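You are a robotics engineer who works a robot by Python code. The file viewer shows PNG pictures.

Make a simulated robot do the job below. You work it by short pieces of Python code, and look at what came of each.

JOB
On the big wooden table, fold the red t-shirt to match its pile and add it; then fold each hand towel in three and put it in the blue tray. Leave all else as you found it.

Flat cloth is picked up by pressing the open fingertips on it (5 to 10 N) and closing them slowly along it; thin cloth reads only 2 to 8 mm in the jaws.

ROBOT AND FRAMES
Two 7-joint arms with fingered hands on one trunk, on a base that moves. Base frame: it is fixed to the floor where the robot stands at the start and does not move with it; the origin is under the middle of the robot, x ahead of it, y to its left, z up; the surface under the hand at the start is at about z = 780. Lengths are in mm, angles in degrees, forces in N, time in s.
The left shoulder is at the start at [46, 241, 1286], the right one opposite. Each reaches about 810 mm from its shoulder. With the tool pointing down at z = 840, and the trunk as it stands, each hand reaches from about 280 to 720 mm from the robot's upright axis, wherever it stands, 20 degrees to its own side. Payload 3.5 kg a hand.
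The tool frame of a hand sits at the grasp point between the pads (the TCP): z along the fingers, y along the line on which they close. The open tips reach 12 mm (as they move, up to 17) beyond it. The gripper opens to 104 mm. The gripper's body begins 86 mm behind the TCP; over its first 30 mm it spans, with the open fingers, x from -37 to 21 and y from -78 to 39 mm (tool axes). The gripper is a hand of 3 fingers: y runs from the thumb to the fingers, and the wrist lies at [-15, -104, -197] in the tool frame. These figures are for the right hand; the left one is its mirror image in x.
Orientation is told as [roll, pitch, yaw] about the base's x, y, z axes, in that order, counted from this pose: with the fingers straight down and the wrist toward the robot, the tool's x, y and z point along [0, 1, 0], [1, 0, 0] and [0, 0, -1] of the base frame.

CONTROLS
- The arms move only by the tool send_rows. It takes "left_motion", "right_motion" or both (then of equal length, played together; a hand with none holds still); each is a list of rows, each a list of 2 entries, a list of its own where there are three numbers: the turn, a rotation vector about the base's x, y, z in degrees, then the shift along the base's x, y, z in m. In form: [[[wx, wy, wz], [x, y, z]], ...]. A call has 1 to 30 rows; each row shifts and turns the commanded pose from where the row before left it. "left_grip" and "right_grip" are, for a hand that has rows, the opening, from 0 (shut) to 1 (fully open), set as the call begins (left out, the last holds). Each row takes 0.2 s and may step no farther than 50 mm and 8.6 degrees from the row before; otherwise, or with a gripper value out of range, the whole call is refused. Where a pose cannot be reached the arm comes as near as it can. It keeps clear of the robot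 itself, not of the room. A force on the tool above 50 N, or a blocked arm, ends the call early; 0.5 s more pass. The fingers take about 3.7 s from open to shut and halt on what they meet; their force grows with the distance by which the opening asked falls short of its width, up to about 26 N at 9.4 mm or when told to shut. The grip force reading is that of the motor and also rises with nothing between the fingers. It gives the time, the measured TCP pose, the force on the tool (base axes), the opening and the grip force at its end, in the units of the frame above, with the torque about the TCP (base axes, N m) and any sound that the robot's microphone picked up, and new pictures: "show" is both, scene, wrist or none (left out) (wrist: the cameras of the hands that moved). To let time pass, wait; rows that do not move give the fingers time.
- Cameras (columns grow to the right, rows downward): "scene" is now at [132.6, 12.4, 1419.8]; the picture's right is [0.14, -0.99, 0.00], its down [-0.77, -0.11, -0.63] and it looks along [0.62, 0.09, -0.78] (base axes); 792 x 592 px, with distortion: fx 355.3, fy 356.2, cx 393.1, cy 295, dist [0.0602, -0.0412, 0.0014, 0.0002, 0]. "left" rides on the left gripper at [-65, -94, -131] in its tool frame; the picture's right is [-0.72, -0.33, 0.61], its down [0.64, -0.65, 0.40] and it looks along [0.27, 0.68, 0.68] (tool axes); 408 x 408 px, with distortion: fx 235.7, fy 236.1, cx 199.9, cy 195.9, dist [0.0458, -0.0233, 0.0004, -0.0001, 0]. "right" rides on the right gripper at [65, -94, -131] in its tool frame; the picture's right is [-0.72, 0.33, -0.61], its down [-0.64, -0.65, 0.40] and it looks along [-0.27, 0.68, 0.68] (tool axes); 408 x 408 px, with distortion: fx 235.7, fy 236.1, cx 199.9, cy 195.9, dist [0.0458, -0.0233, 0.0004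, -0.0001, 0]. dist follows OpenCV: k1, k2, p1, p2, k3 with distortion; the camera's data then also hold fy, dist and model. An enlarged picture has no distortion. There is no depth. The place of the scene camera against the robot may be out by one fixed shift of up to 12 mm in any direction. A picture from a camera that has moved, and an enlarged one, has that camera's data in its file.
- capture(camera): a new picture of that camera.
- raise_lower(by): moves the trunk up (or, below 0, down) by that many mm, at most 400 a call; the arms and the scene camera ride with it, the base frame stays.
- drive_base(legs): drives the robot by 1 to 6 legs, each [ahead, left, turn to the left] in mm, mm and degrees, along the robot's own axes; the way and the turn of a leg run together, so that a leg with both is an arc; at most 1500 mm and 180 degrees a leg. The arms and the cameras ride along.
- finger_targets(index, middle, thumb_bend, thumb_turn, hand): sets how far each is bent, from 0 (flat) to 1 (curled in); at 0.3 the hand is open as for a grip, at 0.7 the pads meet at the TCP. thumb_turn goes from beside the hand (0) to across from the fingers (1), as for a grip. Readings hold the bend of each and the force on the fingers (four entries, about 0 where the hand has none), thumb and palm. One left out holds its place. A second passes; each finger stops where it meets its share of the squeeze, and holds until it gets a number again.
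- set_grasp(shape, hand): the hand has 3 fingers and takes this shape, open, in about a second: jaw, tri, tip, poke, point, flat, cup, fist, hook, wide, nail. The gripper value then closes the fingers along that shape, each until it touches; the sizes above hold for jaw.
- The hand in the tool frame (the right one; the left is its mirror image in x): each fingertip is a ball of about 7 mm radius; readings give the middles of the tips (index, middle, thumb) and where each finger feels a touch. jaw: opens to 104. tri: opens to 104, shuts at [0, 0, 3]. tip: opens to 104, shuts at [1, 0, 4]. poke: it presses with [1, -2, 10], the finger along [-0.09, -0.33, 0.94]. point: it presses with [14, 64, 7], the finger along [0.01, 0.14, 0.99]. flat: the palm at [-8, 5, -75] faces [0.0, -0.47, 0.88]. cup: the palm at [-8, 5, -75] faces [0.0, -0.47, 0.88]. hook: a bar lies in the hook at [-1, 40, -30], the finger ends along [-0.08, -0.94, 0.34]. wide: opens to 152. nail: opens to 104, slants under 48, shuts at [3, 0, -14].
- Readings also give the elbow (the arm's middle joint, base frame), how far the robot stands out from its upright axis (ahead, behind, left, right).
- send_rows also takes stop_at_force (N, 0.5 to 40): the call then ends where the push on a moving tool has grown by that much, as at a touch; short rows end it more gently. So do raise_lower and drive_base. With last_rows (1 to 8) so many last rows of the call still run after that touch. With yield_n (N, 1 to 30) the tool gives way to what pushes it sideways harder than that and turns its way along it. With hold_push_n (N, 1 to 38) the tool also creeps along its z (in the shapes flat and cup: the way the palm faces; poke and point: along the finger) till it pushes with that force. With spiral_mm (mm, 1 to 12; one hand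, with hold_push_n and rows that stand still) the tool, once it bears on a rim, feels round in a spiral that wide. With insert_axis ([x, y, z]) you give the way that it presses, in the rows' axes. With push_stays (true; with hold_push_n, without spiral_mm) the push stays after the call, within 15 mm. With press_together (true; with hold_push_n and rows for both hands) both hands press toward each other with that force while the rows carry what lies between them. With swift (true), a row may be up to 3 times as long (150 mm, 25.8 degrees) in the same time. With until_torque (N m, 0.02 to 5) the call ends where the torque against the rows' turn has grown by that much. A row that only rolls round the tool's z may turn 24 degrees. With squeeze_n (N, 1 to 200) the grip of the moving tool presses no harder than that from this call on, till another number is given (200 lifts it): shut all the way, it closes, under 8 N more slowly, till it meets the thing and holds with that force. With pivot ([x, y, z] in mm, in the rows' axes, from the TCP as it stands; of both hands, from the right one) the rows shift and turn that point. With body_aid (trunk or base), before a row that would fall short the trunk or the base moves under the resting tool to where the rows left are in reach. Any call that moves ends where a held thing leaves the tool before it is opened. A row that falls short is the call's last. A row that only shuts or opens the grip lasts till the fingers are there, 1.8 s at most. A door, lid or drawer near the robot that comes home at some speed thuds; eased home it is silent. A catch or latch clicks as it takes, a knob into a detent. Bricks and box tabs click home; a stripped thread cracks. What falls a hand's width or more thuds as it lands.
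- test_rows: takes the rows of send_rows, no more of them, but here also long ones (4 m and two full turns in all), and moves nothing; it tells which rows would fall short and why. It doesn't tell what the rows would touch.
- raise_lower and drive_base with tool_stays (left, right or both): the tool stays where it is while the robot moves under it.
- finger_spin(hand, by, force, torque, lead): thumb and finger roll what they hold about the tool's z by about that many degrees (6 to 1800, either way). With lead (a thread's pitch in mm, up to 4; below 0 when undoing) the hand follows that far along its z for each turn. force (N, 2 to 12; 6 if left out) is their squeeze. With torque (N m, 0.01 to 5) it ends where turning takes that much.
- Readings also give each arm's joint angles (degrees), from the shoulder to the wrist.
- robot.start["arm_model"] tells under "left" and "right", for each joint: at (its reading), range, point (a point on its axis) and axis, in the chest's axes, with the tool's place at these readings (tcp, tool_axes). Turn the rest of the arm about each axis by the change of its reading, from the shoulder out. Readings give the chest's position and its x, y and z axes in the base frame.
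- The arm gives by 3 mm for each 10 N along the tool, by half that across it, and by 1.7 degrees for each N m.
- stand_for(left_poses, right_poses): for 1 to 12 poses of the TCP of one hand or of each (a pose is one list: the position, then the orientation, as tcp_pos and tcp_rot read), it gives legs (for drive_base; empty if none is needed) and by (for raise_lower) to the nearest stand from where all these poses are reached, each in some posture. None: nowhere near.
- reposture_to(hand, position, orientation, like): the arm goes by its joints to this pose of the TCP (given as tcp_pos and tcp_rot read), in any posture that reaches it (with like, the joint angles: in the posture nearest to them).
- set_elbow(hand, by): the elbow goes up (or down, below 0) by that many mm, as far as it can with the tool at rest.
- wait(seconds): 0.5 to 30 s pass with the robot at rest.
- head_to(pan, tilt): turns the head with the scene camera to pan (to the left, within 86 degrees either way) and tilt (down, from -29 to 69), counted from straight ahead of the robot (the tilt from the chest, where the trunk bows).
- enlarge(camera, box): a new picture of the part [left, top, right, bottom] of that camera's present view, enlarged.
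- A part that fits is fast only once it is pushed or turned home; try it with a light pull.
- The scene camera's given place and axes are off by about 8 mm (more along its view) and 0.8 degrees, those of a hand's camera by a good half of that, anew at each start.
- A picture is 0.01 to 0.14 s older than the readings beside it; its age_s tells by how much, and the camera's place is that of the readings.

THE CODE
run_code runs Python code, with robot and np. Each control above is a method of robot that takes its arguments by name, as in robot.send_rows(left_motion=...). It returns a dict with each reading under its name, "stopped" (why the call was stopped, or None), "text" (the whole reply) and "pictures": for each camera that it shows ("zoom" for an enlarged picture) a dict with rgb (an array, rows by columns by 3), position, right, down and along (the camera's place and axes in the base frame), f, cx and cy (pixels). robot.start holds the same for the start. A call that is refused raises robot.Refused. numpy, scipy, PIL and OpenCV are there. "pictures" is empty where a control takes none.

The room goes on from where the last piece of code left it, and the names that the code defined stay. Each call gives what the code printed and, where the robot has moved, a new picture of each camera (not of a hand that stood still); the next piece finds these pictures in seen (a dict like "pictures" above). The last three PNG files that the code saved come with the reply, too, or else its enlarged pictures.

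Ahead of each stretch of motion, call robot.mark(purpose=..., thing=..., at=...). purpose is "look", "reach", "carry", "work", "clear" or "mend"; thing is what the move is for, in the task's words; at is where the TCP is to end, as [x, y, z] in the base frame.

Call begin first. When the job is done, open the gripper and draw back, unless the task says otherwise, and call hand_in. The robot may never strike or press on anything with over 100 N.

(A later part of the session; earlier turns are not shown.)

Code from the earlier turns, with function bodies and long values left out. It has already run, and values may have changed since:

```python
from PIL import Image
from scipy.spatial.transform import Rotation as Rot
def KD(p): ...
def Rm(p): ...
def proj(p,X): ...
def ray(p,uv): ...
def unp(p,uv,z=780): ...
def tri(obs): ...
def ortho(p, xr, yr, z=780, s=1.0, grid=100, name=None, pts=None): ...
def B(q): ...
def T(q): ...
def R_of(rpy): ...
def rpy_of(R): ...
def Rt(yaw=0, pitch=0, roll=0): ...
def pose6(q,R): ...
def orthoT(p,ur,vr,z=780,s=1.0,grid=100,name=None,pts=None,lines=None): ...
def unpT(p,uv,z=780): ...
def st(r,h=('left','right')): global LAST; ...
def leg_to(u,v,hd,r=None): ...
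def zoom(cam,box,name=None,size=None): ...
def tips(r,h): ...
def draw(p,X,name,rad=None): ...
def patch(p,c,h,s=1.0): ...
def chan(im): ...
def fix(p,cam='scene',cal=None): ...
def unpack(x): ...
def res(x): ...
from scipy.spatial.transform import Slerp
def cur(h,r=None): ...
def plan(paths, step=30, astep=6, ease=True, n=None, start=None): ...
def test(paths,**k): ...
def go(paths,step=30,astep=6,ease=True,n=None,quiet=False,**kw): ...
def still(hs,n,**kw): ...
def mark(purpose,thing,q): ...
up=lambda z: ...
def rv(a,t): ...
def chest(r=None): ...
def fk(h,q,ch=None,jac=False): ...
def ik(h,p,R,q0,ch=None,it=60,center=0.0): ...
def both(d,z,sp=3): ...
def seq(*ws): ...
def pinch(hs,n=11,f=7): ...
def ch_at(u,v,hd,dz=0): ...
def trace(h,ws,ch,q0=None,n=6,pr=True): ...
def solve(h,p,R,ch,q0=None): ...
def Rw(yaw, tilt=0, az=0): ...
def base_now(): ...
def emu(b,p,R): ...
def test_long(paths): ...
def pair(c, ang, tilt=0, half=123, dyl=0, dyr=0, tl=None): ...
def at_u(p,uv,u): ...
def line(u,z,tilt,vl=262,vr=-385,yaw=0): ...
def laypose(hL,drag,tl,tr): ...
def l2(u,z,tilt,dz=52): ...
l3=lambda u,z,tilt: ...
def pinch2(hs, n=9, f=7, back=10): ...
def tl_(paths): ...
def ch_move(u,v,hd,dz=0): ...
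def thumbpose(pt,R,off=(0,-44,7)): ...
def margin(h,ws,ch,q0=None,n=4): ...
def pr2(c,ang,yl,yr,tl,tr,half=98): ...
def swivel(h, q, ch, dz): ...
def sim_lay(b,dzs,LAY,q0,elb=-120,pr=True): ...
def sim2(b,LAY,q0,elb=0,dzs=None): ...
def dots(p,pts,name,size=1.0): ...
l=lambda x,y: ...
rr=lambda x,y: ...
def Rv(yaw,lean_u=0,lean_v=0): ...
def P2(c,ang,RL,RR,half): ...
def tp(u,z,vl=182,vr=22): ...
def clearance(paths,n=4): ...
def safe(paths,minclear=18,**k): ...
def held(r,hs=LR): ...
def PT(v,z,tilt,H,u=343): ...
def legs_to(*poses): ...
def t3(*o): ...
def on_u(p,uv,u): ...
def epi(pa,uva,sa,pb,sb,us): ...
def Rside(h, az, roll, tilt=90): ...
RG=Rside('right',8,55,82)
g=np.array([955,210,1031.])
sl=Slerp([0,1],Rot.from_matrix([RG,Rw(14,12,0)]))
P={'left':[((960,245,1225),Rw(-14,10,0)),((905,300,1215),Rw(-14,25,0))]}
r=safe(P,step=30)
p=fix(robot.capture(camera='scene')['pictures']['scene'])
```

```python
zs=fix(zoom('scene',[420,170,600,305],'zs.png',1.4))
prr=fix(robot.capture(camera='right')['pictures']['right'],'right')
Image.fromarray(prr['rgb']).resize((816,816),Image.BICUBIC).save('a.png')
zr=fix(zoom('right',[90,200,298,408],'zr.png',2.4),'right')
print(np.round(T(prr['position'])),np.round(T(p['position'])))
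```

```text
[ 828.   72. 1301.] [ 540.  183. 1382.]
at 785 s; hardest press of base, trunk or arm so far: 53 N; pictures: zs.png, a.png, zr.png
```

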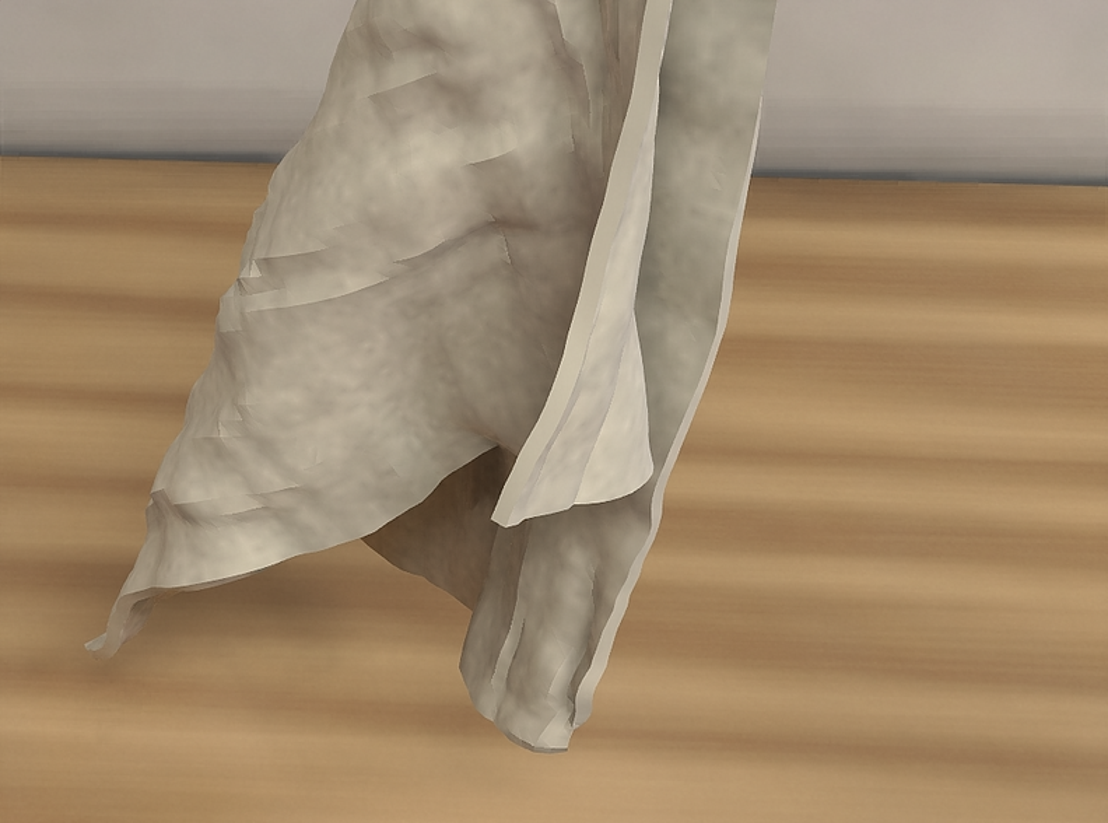

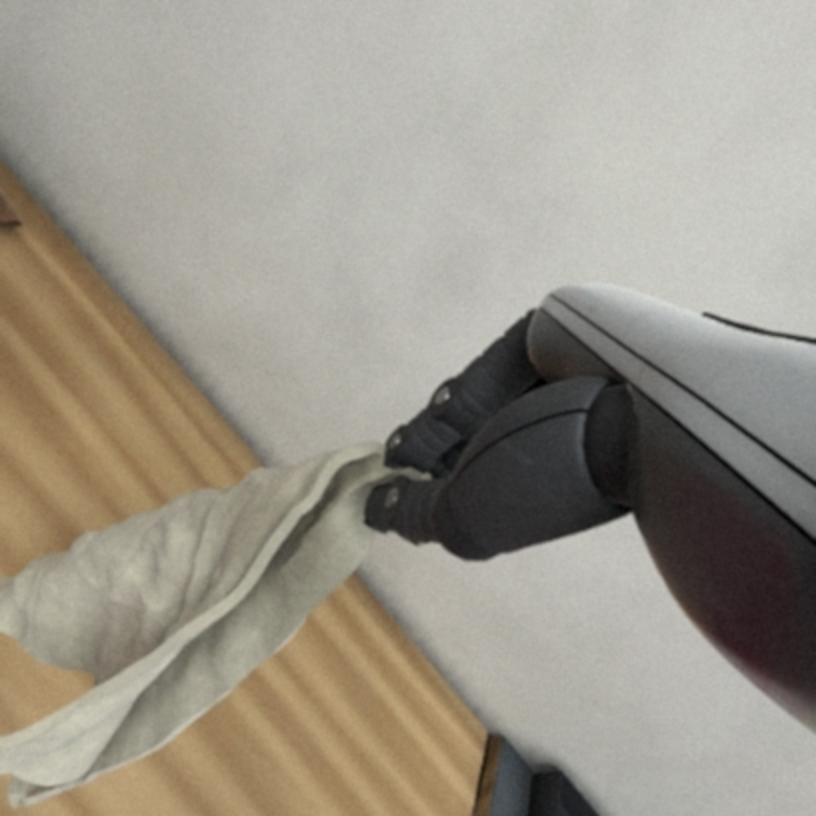

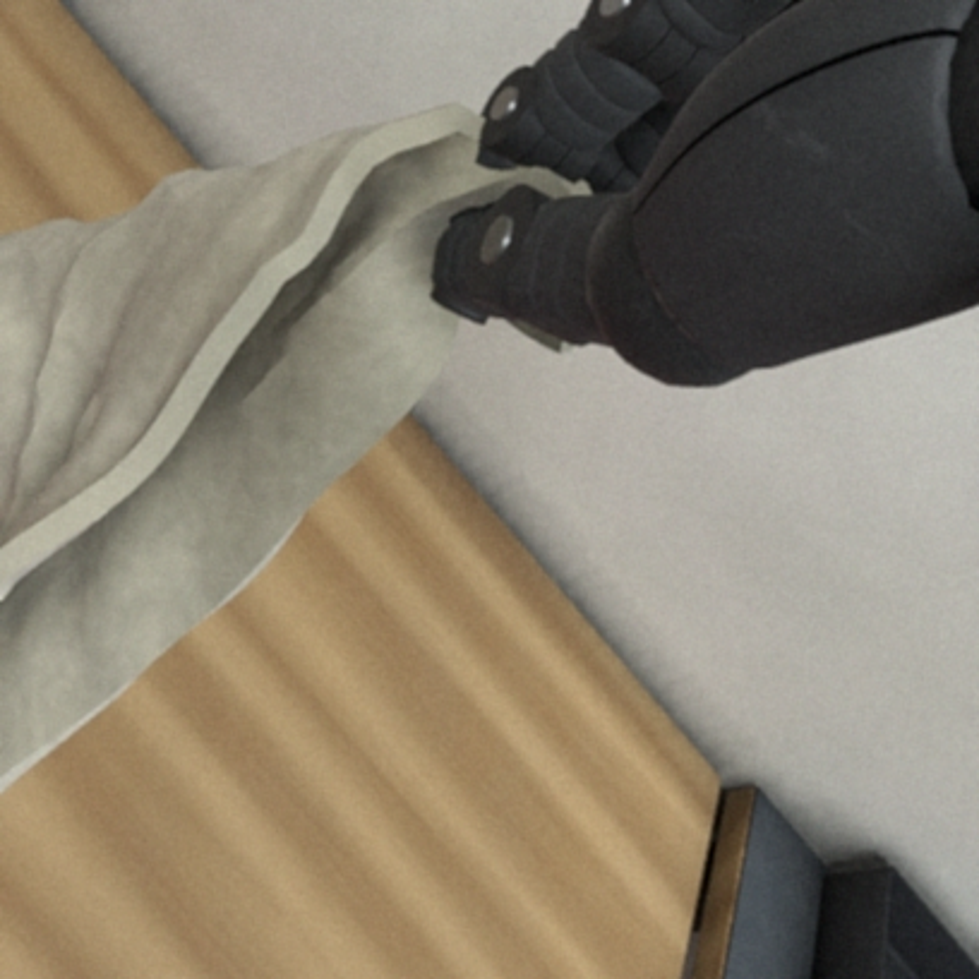

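```python
for uv in [(503,522),(652,474),(585,290)]:
    print(uv,epi(zs,uv,1.4,prr,2,(880,900,920,940,960)))
for az,roll,tilt in ((-15,65,85),(-22,65,85),(-30,65,85),(-22,75,85)):
    R=Rside('left',az,roll,tilt); z=T(R[:,2]); g=np.array([915,75,1005.])
    P={'left':[(g-z*75,R),(g,R)]}
    print(az,roll,tilt,tl_(P),clearance(P)); trace('left',P['left'],chest(),n=12)
```

```text
(503, 522) [([880.0, 41.0, 1002.0], [-7.0, 758.0]), ([900.0, 33.0, 980.0], [38.0, 733.0]), ([920.0, 25.0, 958.0], [73.0, 713.0]), ([940.0, 17.0, 936.0], [101.0, 697.0]), ([960.0, 8.0, 913.0], [124.0, 683.0])]
(652, 474) [([880.0, 13.0, 1020.0], [54.0, 804.0]), ([900.0, 3.0, 999.0], [95.0, 775.0]), ([920.0, -7.0, 977.0], [128.0, 751.0]), ([940.0, -17.0, 956.0], [153.0, 732.0]), ([960.0, -27.0, 935.0], [174.0, 717.0])]
(585, 290) [([880.0, 42.0, 1074.0], [45.0, 734.0]), ([900.0, 34.0, 1055.0], [94.0, 705.0]), ([920.0, 26.0, 1037.0], [132.0, 683.0]), ([940.0, 18.0, 1019.0], [161.0, 665.0]), ([960.0, 9.0, 1001.0], [185.0, 652.0])]
-15 65 85 left hand would fall short: row 2 (row 2: the arm would meet the robot's body; short by 8.0 mm and 0.0 degrees; the last pose is i (43, 'left', 'tray', array([596., 425., 998.]))
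    left [ 843.   94. 1012.] err 0 q [ 26. -13. -77.  75. -84. -93. 153.] elb [543. 328. 985.]
    left [ 915.   75. 1005.] err 0 q [ 35. -22. -71.  53. -80. -86. 164.] elb [ 577.  289. 1021.]
-22 65 85 every row is in reach (19, 'left', 'tray', array([587., 448., 993.]))
    left [ 846.  103. 1012.] err 0 q [ 24.  -7. -75.  84. -83. -84. 153.] elb [537. 362. 974.]
    left [ 915.   75. 1005.] err 0 q [ 31. -17. -68.  63. -84. -77. 161.] elb [ 567.  315. 1002.]
-30 65 85 every row is in reach (-4, 'left', 'tray', array([573., 472., 989.]))
    left [ 850.  112. 1012.] err 0 q [ 22.  -0. -71.  92. -83. -72. 153.] elb [526. 396. 965.]
    left [ 915.   75. 1005.] err 0 q [ 29. -11. -66.  71. -84. -67. 161.] elb [562. 344. 989.]
-22 75 85 every row is in reach (24, 'left', 'tray', array([585., 439., 991.]))
    left [ 846.  103. 1012.] err 0 q [ 23.  -9. -73.  85. -80. -85. 157.] elb [531. 352. 974.]
    left [ 915.   75. 1005.] err 0 q [ 29. -18. -65.  65. -80. -77. 165.] elb [ 560.  306. 1003.]
at 788 s; hardest press of base, trunk or arm so far: 53 N; pictures: scene
```

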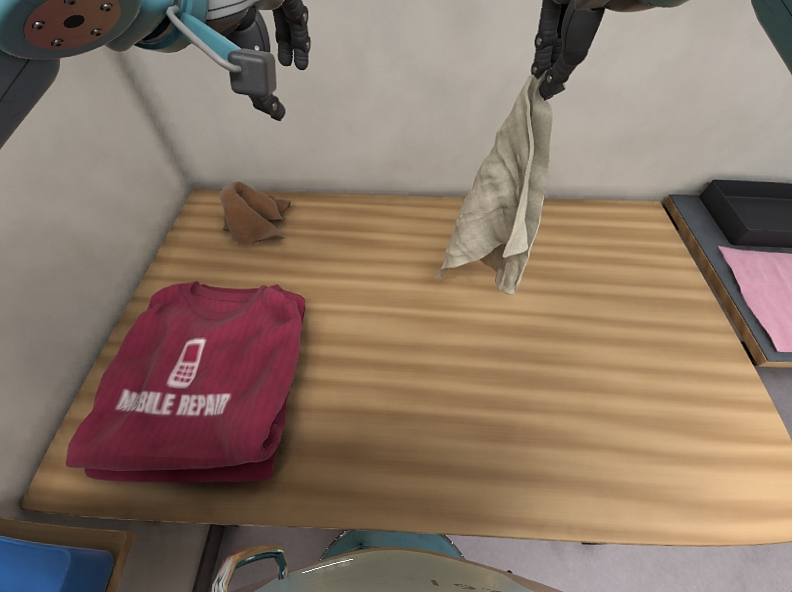

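```python
for az,tilt,dy in ((-70,65,0),(-80,60,0),(-60,65,0),(-70,75,0),(-60,70,-15)):
    R=Rw(az+90,tilt,az); R=Rot.from_rotvec(R[:,2]*np.radians(-dy)).as_matrix()@R; z=T(R[:,2]); g=np.array([884,30,1022.])
    P={'left':[(g-z*75,R),(g,R)]}
    print(az,tilt,dy,np.round(T(R[:,1]),2),tl_(P),clearance(P)); trace('left',P['left'],chest(),n=12)
```

```text
-70 65 0 [0.94 0.34 0.  ] every row is in reach (20, 'left', 'tray', array([593., 459., 999.]))
    left [ 861.   94. 1054.] err 0 q [ 35.  10. -56. 117.  -5. -63. 110.] elb [592. 458. 998.]
    left [ 884.   30. 1022.] err 0 q [ 33.  -2. -55. 100. -12. -55. 108.] elb [585. 390. 992.]
-80 60 0 [0.98 0.17 0.  ] every row is in reach (48, 'left', 'tray', array([ 620.,  472., 1021.]))
    left [ 873.   94. 1060.] err 0 q [ 43.  13. -54. 113.  14. -60.  99.] elb [ 623.  475. 1024.]
    left [ 884.   30. 1022.] err 0 q [ 40.   2. -56.  99.   5. -54.  98.] elb [ 616.  414. 1012.]
-60 65 0 [0.87 0.5  0.  ] every row is in reach (32, 'left', 'tray', array([591., 434., 995.]))
    left [ 850.   89. 1054.] err 0 q [ 34.   6. -62. 118. -19. -74. 120.] elb [588. 431. 993.]
    left [ 884.   30. 1022.] err 0 q [ 31.  -7. -58.  99. -26. -63. 118.] elb [576. 367. 991.]
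-70 75 0 [0.94 0.34 0.  ] every row is in reach (-13, 'left', 'tray', array([544., 457., 973.]))
    left [ 859.   98. 1041.] err 0 q [ 24.  10. -50. 115. -11. -46. 111.] elb [542. 454. 971.]
    left [ 884.   30. 1022.] err 0 q [ 24.  -5. -49.  98. -17. -40. 108.] elb [545. 379. 974.]
-60 70 -15 [0.88 0.41 0.24] every row is in reach (-6, 'left', 'tray', array([552., 451., 976.]))
    left [ 849.   91. 1048.] err 0 q [ 25.   9. -59. 116. -31. -53. 114.] elb [547. 447. 973.]
    left [ 884.   30. 1022.] err 0 q [ 25.  -5. -55.  97. -38. -43. 114.] elb [547. 376. 975.]
at 788 s; hardest press of base, trunk or arm so far: 53 N; pictures: scene
```

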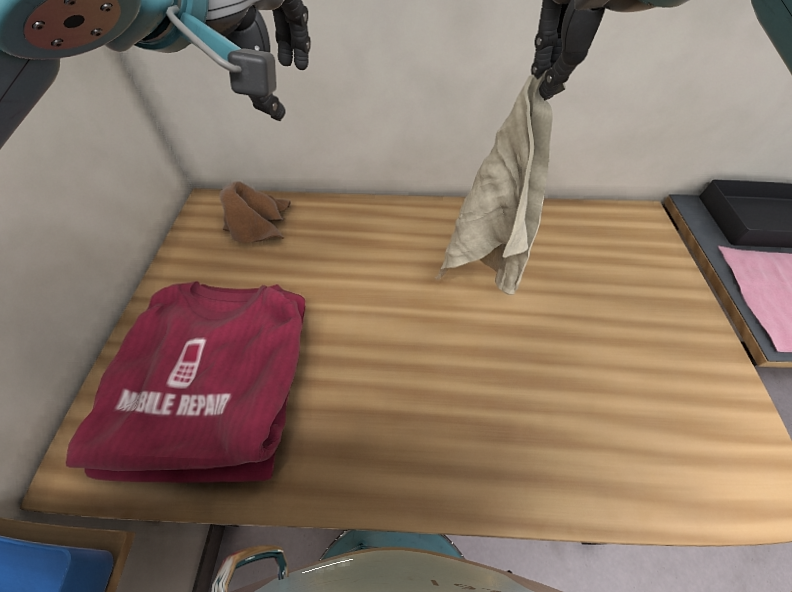

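```python
g=np.array([884,30,1022.]); RGl=Rw(15,58,-75); zg=T(RGl[:,2])
mark('reach','cream hand towel corner',g)
P={'left':[(g-zg*68,RGl)]}
print(tl_(P),clearance(P))
r=safe(P,step=35,astep=7,left_grip=0.33,minclear=30)
p=fix(robot.capture(camera='scene')['pictures']['scene'])
c=proj(p,np.array([B(g)]))[0]; print(c)
zs=fix(zoom('scene',[c[0]-70,c[1]-60,c[0]+70,c[1]+45],'zs.png',1.4))
pl=fix(robot.capture(camera='left')['pictures']['left'],'left')
c=proj(pl,np.array([B(g)]))[0]; print(c)
zl=fix(zoom('left',[c[0]-85,c[1]-100,c[0]+85,c[1]+70],'zl.png',2.4),'left')
```

```text
every row is in reach (57, 'left', 'tray', array([ 625.,  457., 1022.]))
t 790.5 stopped None base [335.9, 259.1, 16.0] T [386. 175.] chest [369.6, 270.9, 1253.1]
  left T [ 869.9   85.5 1057.3] rpyT [-58.    0.2  15. ] F [-1.2 -0.4 -0.7] w 33.5 gf 0.1 ff [0.0, 0.0, 0.1, 0.0, 0.0, 0.1] 
     q [41.3, 8.7, -54.8, 113.8, 5.7, -67.3, 101.9] elb [ 620.  452. 1017.]
[512.26720309 244.17393756]
[255.17907149 262.3765566 ]
at 791 s; hardest press of base, trunk or arm so far: 53 N; pictures: scene, left, zs.png, zl.png
```

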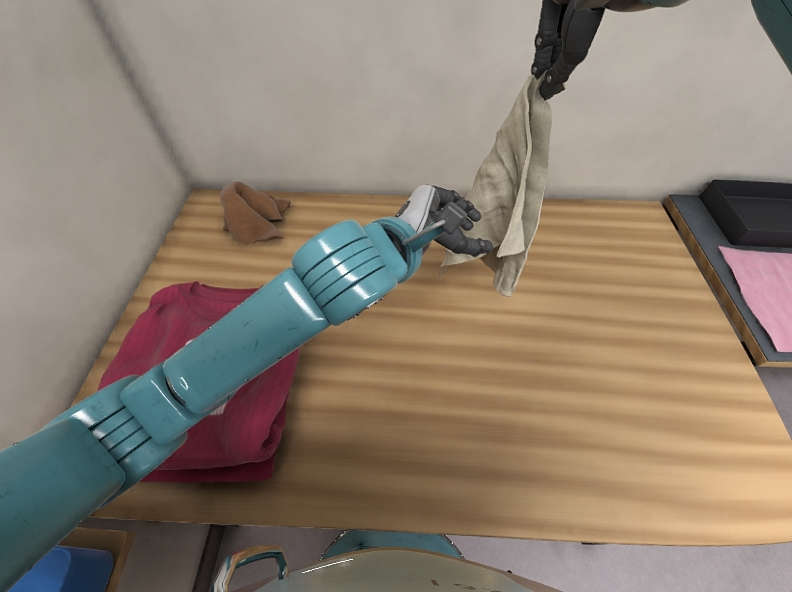

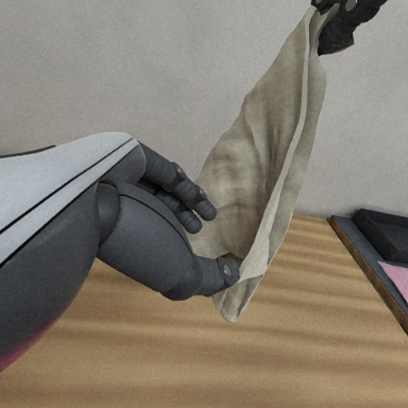

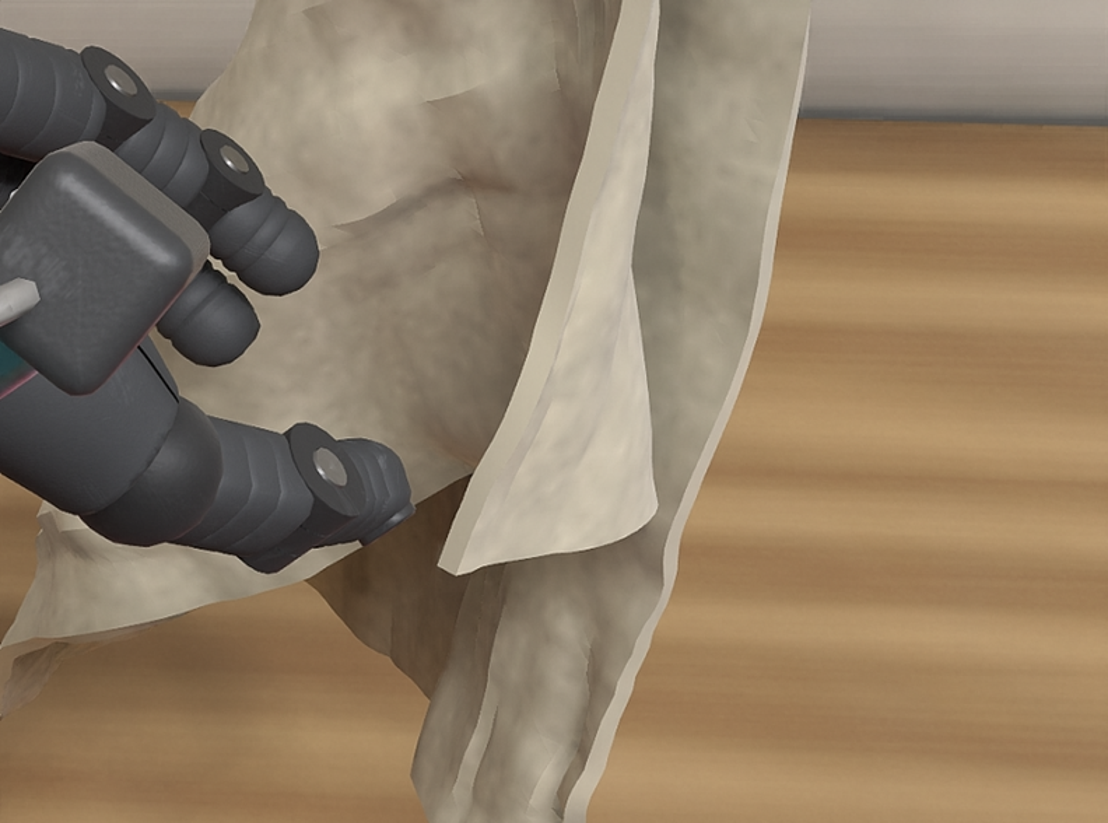

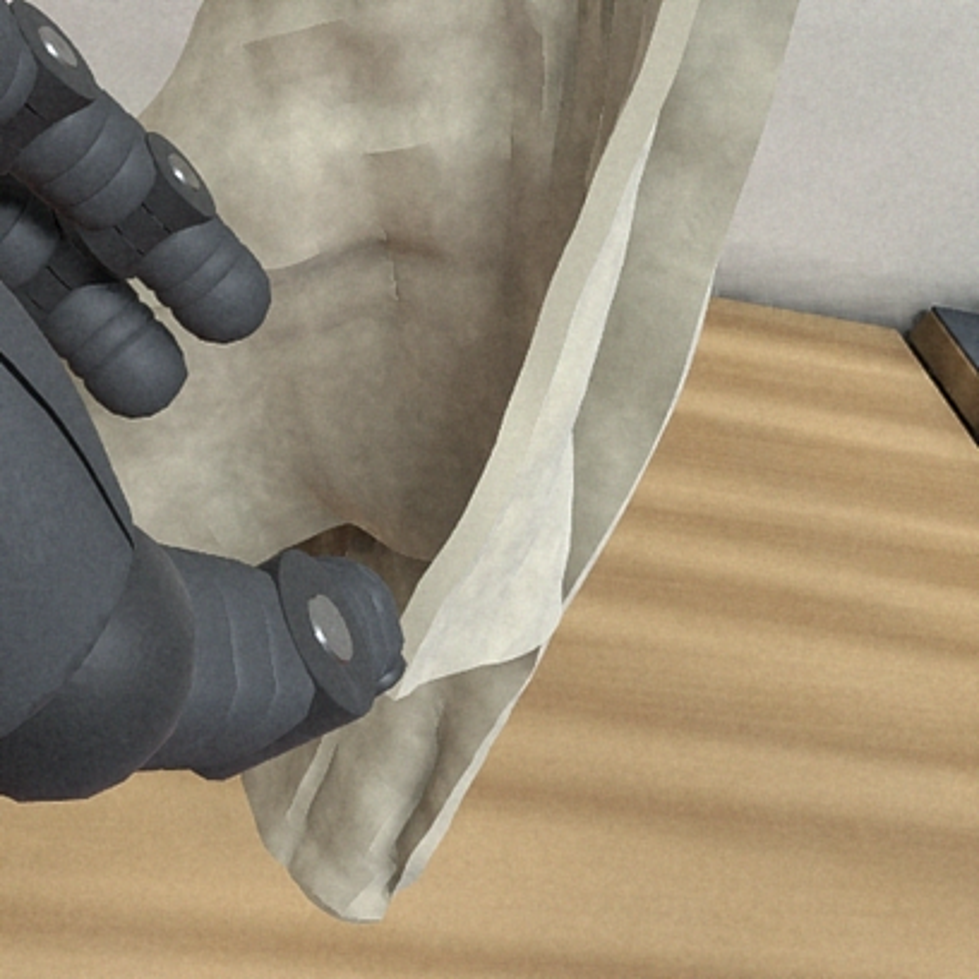

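```python
prr=fix(robot.capture(camera='right')['pictures']['right'],'right')
zr=fix(zoom('right',[0,290,118,408],'zr.png',2.4),'right')
print(np.round(T(pl['position'])))
print('corner',t3((zs,(457,574),1.4),(zl,(397,698),2.4)))
print('fold',t3((zs,(655,515),1.4),(zl,(555,630),2.4)))
for uv in [(457,574),(655,515),(520,390),(632,265)]:
    print(uv,epi(zs,uv,1.4,zr,2.4,(860,870,880,890,900,920)))
```

```text
[ 763.  139. 1178.]
corner (array([ 866.,   49., 1016.]), [[np.float64(2.0), np.float64(-2.5)], [np.float64(-1.5), np.float64(1.5)]])
fold (array([ 890.,    8., 1004.]), [[np.float64(-1.8), np.float64(2.7)], [np.float64(0.9), np.float64(-1.8)]])
(457, 574) [([860.0, 51.0, 1022.0], [-290.0, 867.0]), ([870.0, 47.0, 1010.0], [-156.0, 791.0]), ([880.0, 43.0, 999.0], [-42.0, 727.0]), ([890.0, 39.0, 988.0], [57.0, 671.0]), ([900.0, 35.0, 977.0], [143.0, 622.0]), ([920.0, 27.0, 954.0], [287.0, 541.0])]
(655, 515) [([860.0, 23.0, 1038.0], [-13.0, 1090.0]), ([870.0, 18.0, 1027.0], [111.0, 1001.0]), ([880.0, 13.0, 1016.0], [216.0, 925.0]), ([890.0, 8.0, 1005.0], [307.0, 859.0]), ([900.0, 3.0, 995.0], [387.0, 802.0]), ([920.0, -7.0, 973.0], [519.0, 707.0])]
(520, 390) [([860.0, 52.0, 1065.0], [-189.0, 817.0]), ([870.0, 48.0, 1055.0], [-42.0, 733.0]), ([880.0, 44.0, 1046.0], [82.0, 663.0]), ([890.0, 40.0, 1036.0], [188.0, 603.0]), ([900.0, 36.0, 1026.0], [280.0, 551.0]), ([920.0, 28.0, 1006.0], [430.0, 466.0])]
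(632, 265) [([860.0, 42.0, 1092.0], [-8.0, 881.0]), ([870.0, 38.0, 1083.0], [140.0, 787.0]), ([880.0, 34.0, 1074.0], [265.0, 708.0]), ([890.0, 29.0, 1065.0], [370.0, 641.0]), ([900.0, 25.0, 1055.0], [460.0, 583.0]), ([920.0, 16.0, 1037.0], [608.0, 490.0])]
at 791 s; hardest press of base, trunk or arm so far: 53 N; pictures: zr.png
```

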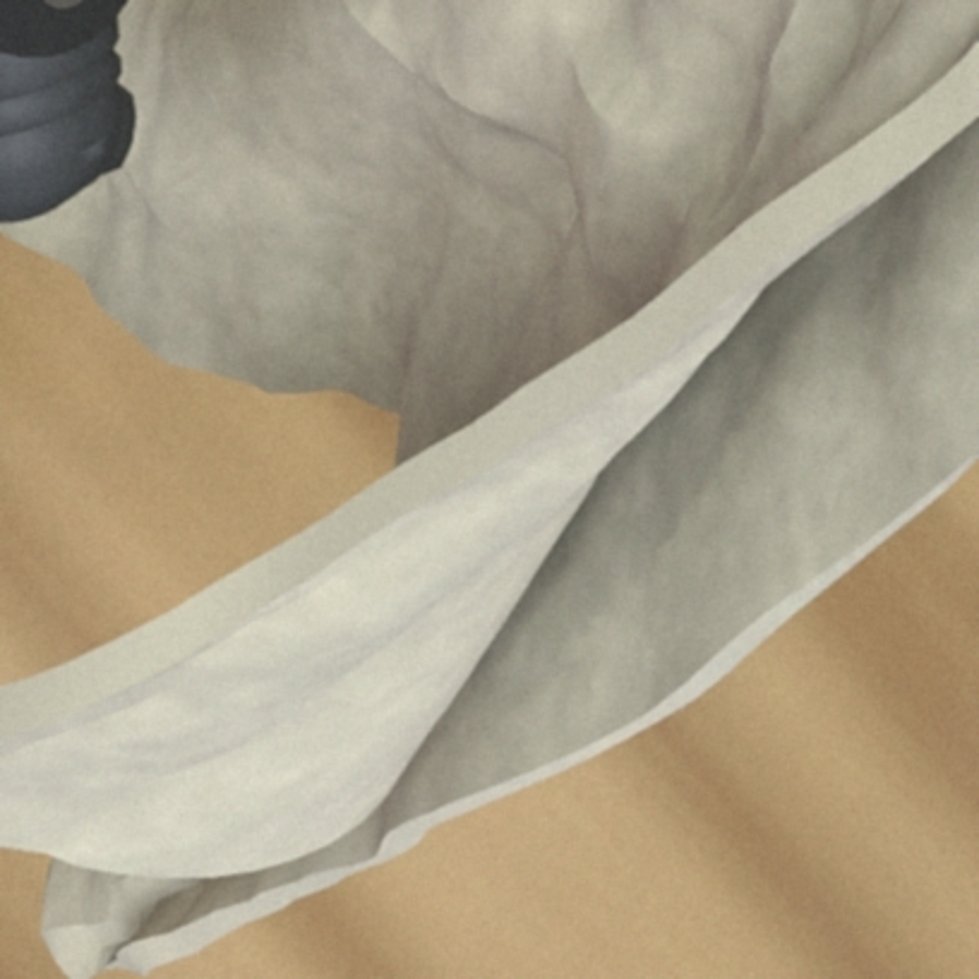

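```python
g=np.array([883,32,1023.])
r=safe({'left':[(g,RGl)]},step=22)
zl=fix(zoom('left',[128,160,298,330],'zl0.png',2),'left')
r=still(['left'],8,left_grip=0)
print(r['left_fingertips'])
zl=fix(zoom('left',[128,160,298,330],'zl.png',2),'left')
```

```text
t 792.0 stopped None base [335.9, 259.1, 16.0] T [386. 175.] chest [369.7, 271.0, 1252.7]
  left T [ 883.3   31.9 1023. ] rpyT [-58.    0.1  15. ] F [-1.   0.1 -0.9] w 33.5 gf 0.1 ff [0.0, 0.0, 0.0, 0.0, 0.1, 0.0] 
     q [41.3, 0.7, -58.9, 100.4, -0.9, -60.4, 104.4] elb [ 621.  408. 1015.]
t 795.3 stopped None base [335.9, 259.1, 16.0] T [386. 175.] chest [369.7, 270.9, 1252.7]
  left T [ 883.    31.9 1023.3] rpyT [-58.    0.1  15. ] F [-0.9 -0.1 -0.6] w 0.0 gf 26.0 ff [0.0, 0.0, 0.0, 0.0, 0.1, 0.1] 
     q [41.2, 0.7, -58.9, 100.5, -0.9, -60.6, 104.4] elb [ 621.  408. 1015.]
[[-6.1, 5.1, 5.0], [11.6, 1.7, 5.0], [0.0, -11.6, 4.0]]
at 796 s; hardest press of base, trunk or arm so far: 53 N; pictures: scene, left, zl0.png, zl.png
```

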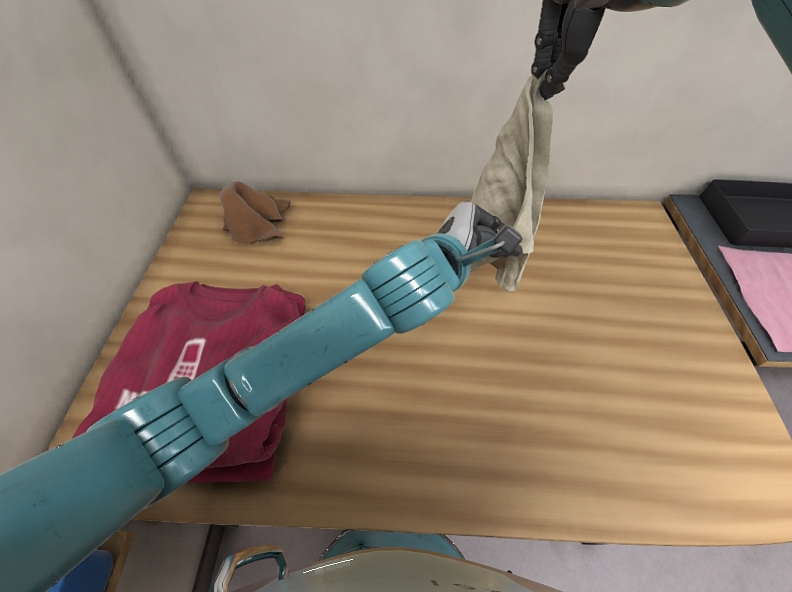

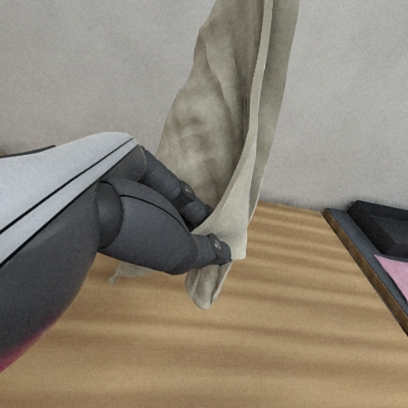

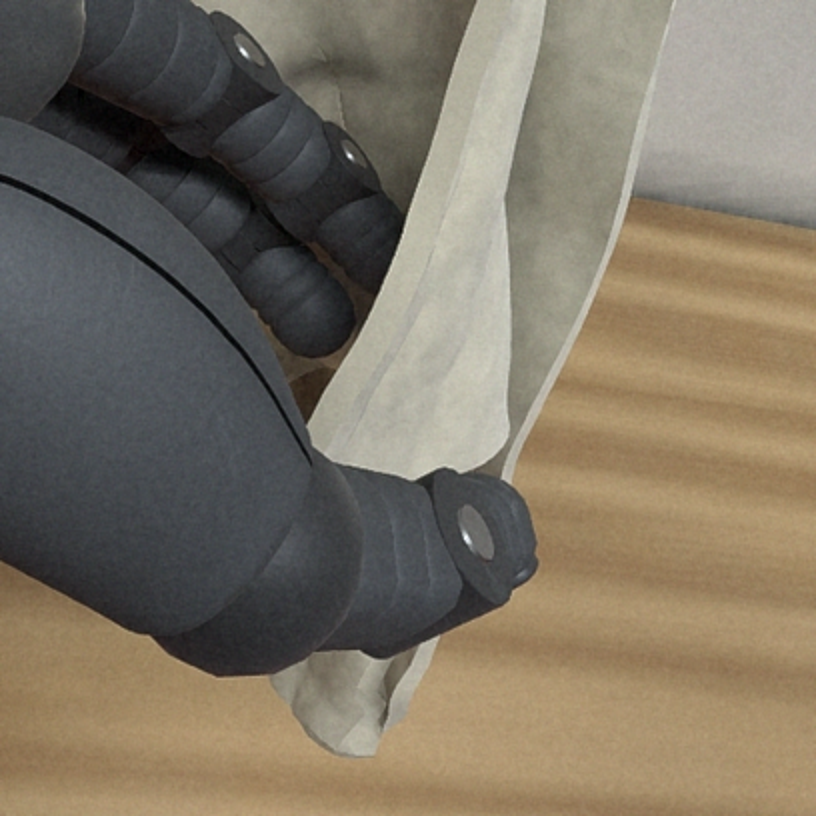

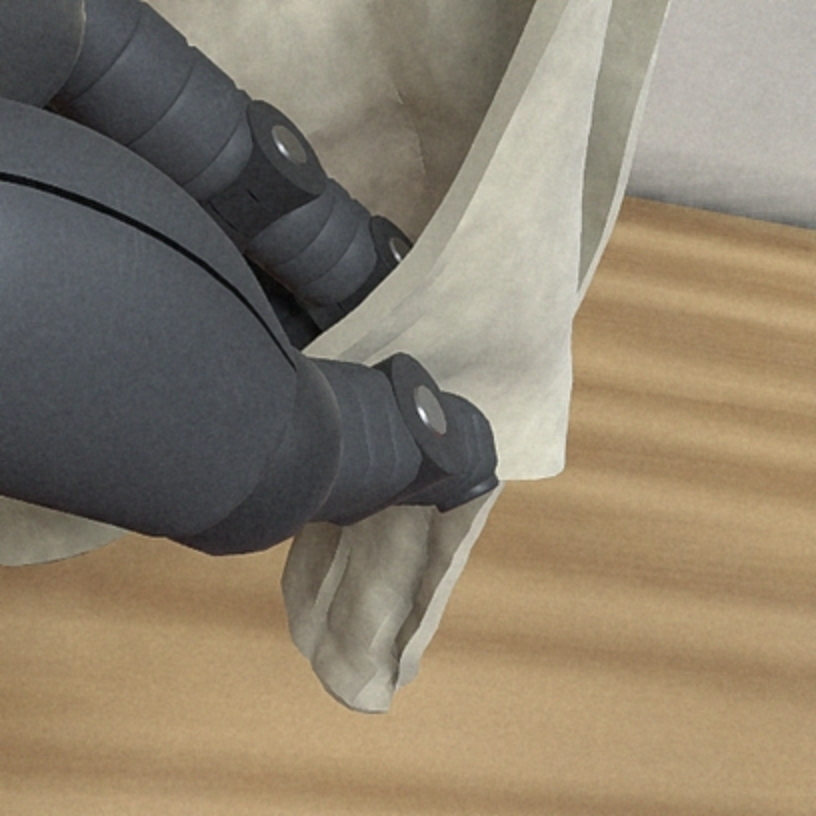

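```python
mark('work','cream hand towel',(1020,228,1160))
RLf=Rw(-14,10,0); sl=Slerp([0,1],Rot.from_matrix([RGl,RLf]))
P={'left':[((905,115,1040),sl(.3).as_matrix()),((955,190,1090),sl(.65).as_matrix()),((1020,228,1160),RLf)],
   'right':[((970,30,1190),None),((995,31,1178),None),((1020,32,1160),Rw(14,10,0))]}
print([round(np.linalg.norm(np.array(a[0])-np.array(b[0]))) for a,b in zip(P['left'],P['right'])])
print(tl_(P),clearance(P))
r=safe(P,step=28,astep=7)
p=fix(robot.capture(camera='scene')['pictures']['scene'])
zs=fix(zoom('scene',[290,60,610,300],'zs.png',1.5))
```

```text
[184, 186, 196]
every row is in reach (77, 'left', 'tray', array([ 631.,  425., 1024.]))
t 799.2 stopped None base [335.9, 259.1, 16.0] T [386. 175.] chest [369.4, 271.1, 1253.6]
  left T [1020.5  228.6 1160. ] rpyT [  2.2  -9.7 -14.1] F [ 0.  -0.4 -0.6] w 0.0 gf 26.6 ff [0.0, 0.1, 0.0, 0.0, 0.1, 0.0] 
     q [87.8, 11.3, -60.5, 76.5, 43.2, -80.0, 38.0] elb [ 728.  468. 1226.]
  right T [1020.2   32.3 1160.1] rpyT [-2.7 -9.9 14.4] F [-0.1  0.8 -0.4] w 0.0 gf 25.7 ff [0.0, 0.1, 0.0, 0.0, 0.0, 0.0] 
     q [82.3, 32.9, -53.9, 91.2, 47.9, -81.9, 33.7] elb [ 722. -192. 1209.]
at 801 s; hardest press of base, trunk or arm so far: 53 N; pictures: scene, right, left, zs.png
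```

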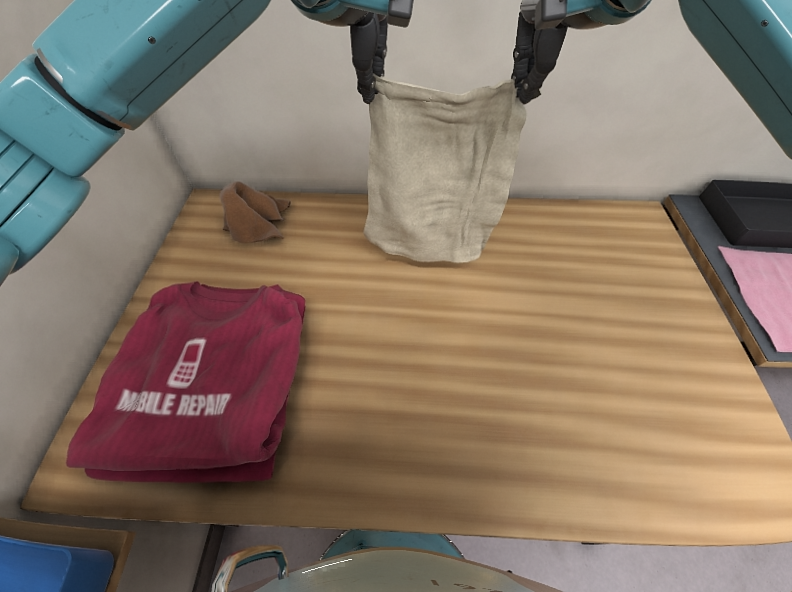

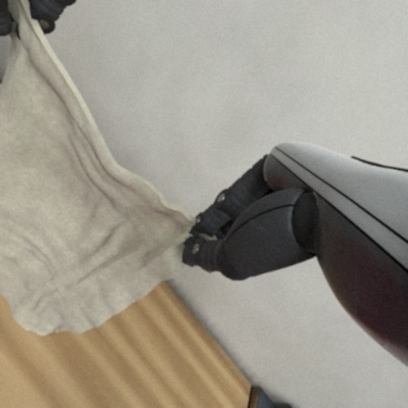

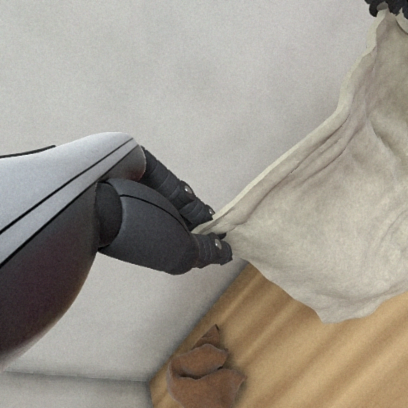

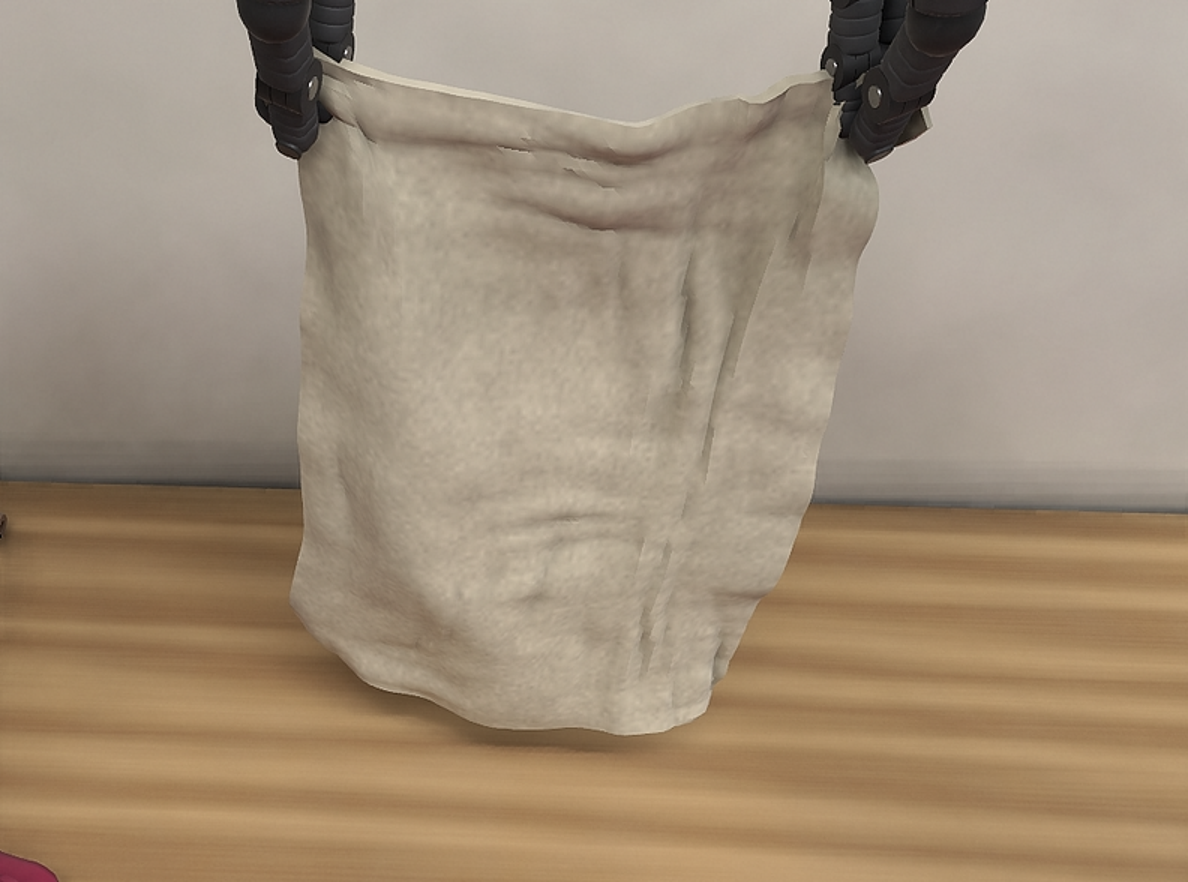

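```python
for uv in [(292,602),(370,685),(490,727),(640,735),(708,712)]:
    print(uv,[on_u(zs,np.array(uv)/1.5,u).tolist() for u in (1000,1020,1040)])
pl=fix(robot.capture(camera='left')['pictures']['left'],'left'); prr=fix(robot.capture(camera='right')['pictures']['right'],'right')
print(t3((zs,(292,602),1.5),(pl,(322,322),1)))
print(t3((zs,(708,712),1.5),(prr,(45,335),1)))
```

```text
(292, 602) [[1000.0, 242.0, 940.0], [1020.0, 244.0, 921.0], [1040.0, 247.0, 902.0]]
(370, 685) [[1000.0, 205.0, 884.0], [1020.0, 206.0, 863.0], [1040.0, 207.0, 841.0]]
(490, 727) [[1000.0, 143.0, 855.0], [1020.0, 141.0, 832.0], [1040.0, 139.0, 809.0]]
(640, 735) [[1000.0, 64.0, 852.0], [1020.0, 59.0, 829.0], [1040.0, 53.0, 806.0]]
(708, 712) [[1000.0, 32.0, 871.0], [1020.0, 26.0, 849.0], [1040.0, 19.0, 827.0]]
(array([1032.,  249.,  910.]), [[np.float64(-4.0), np.float64(-0.8)], [np.float64(1.8), np.float64(-1.5)]])
(array([1011.,   28.,  859.]), [[np.float64(0.3), np.float64(0.0)], [np.float64(-0.1), np.float64(-0.1)]])
at 803 s; hardest press of base, trunk or arm so far: 53 N; pictures: none, as the robot has not moved
```

```python
zs=fix(zoom('scene',[350,180,510,300],'zs.png',1.4))
zl=fix(zoom('left',[250,220,408,378],'zl.png',2.2),'left')
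zr=fix(zoom('right',[0,220,158,378],'zr.png',2.2),'right')
```

```text
at 803 s; hardest press of base, trunk or arm so far: 53 N; pictures: zs.png, zl.png, zr.png
```

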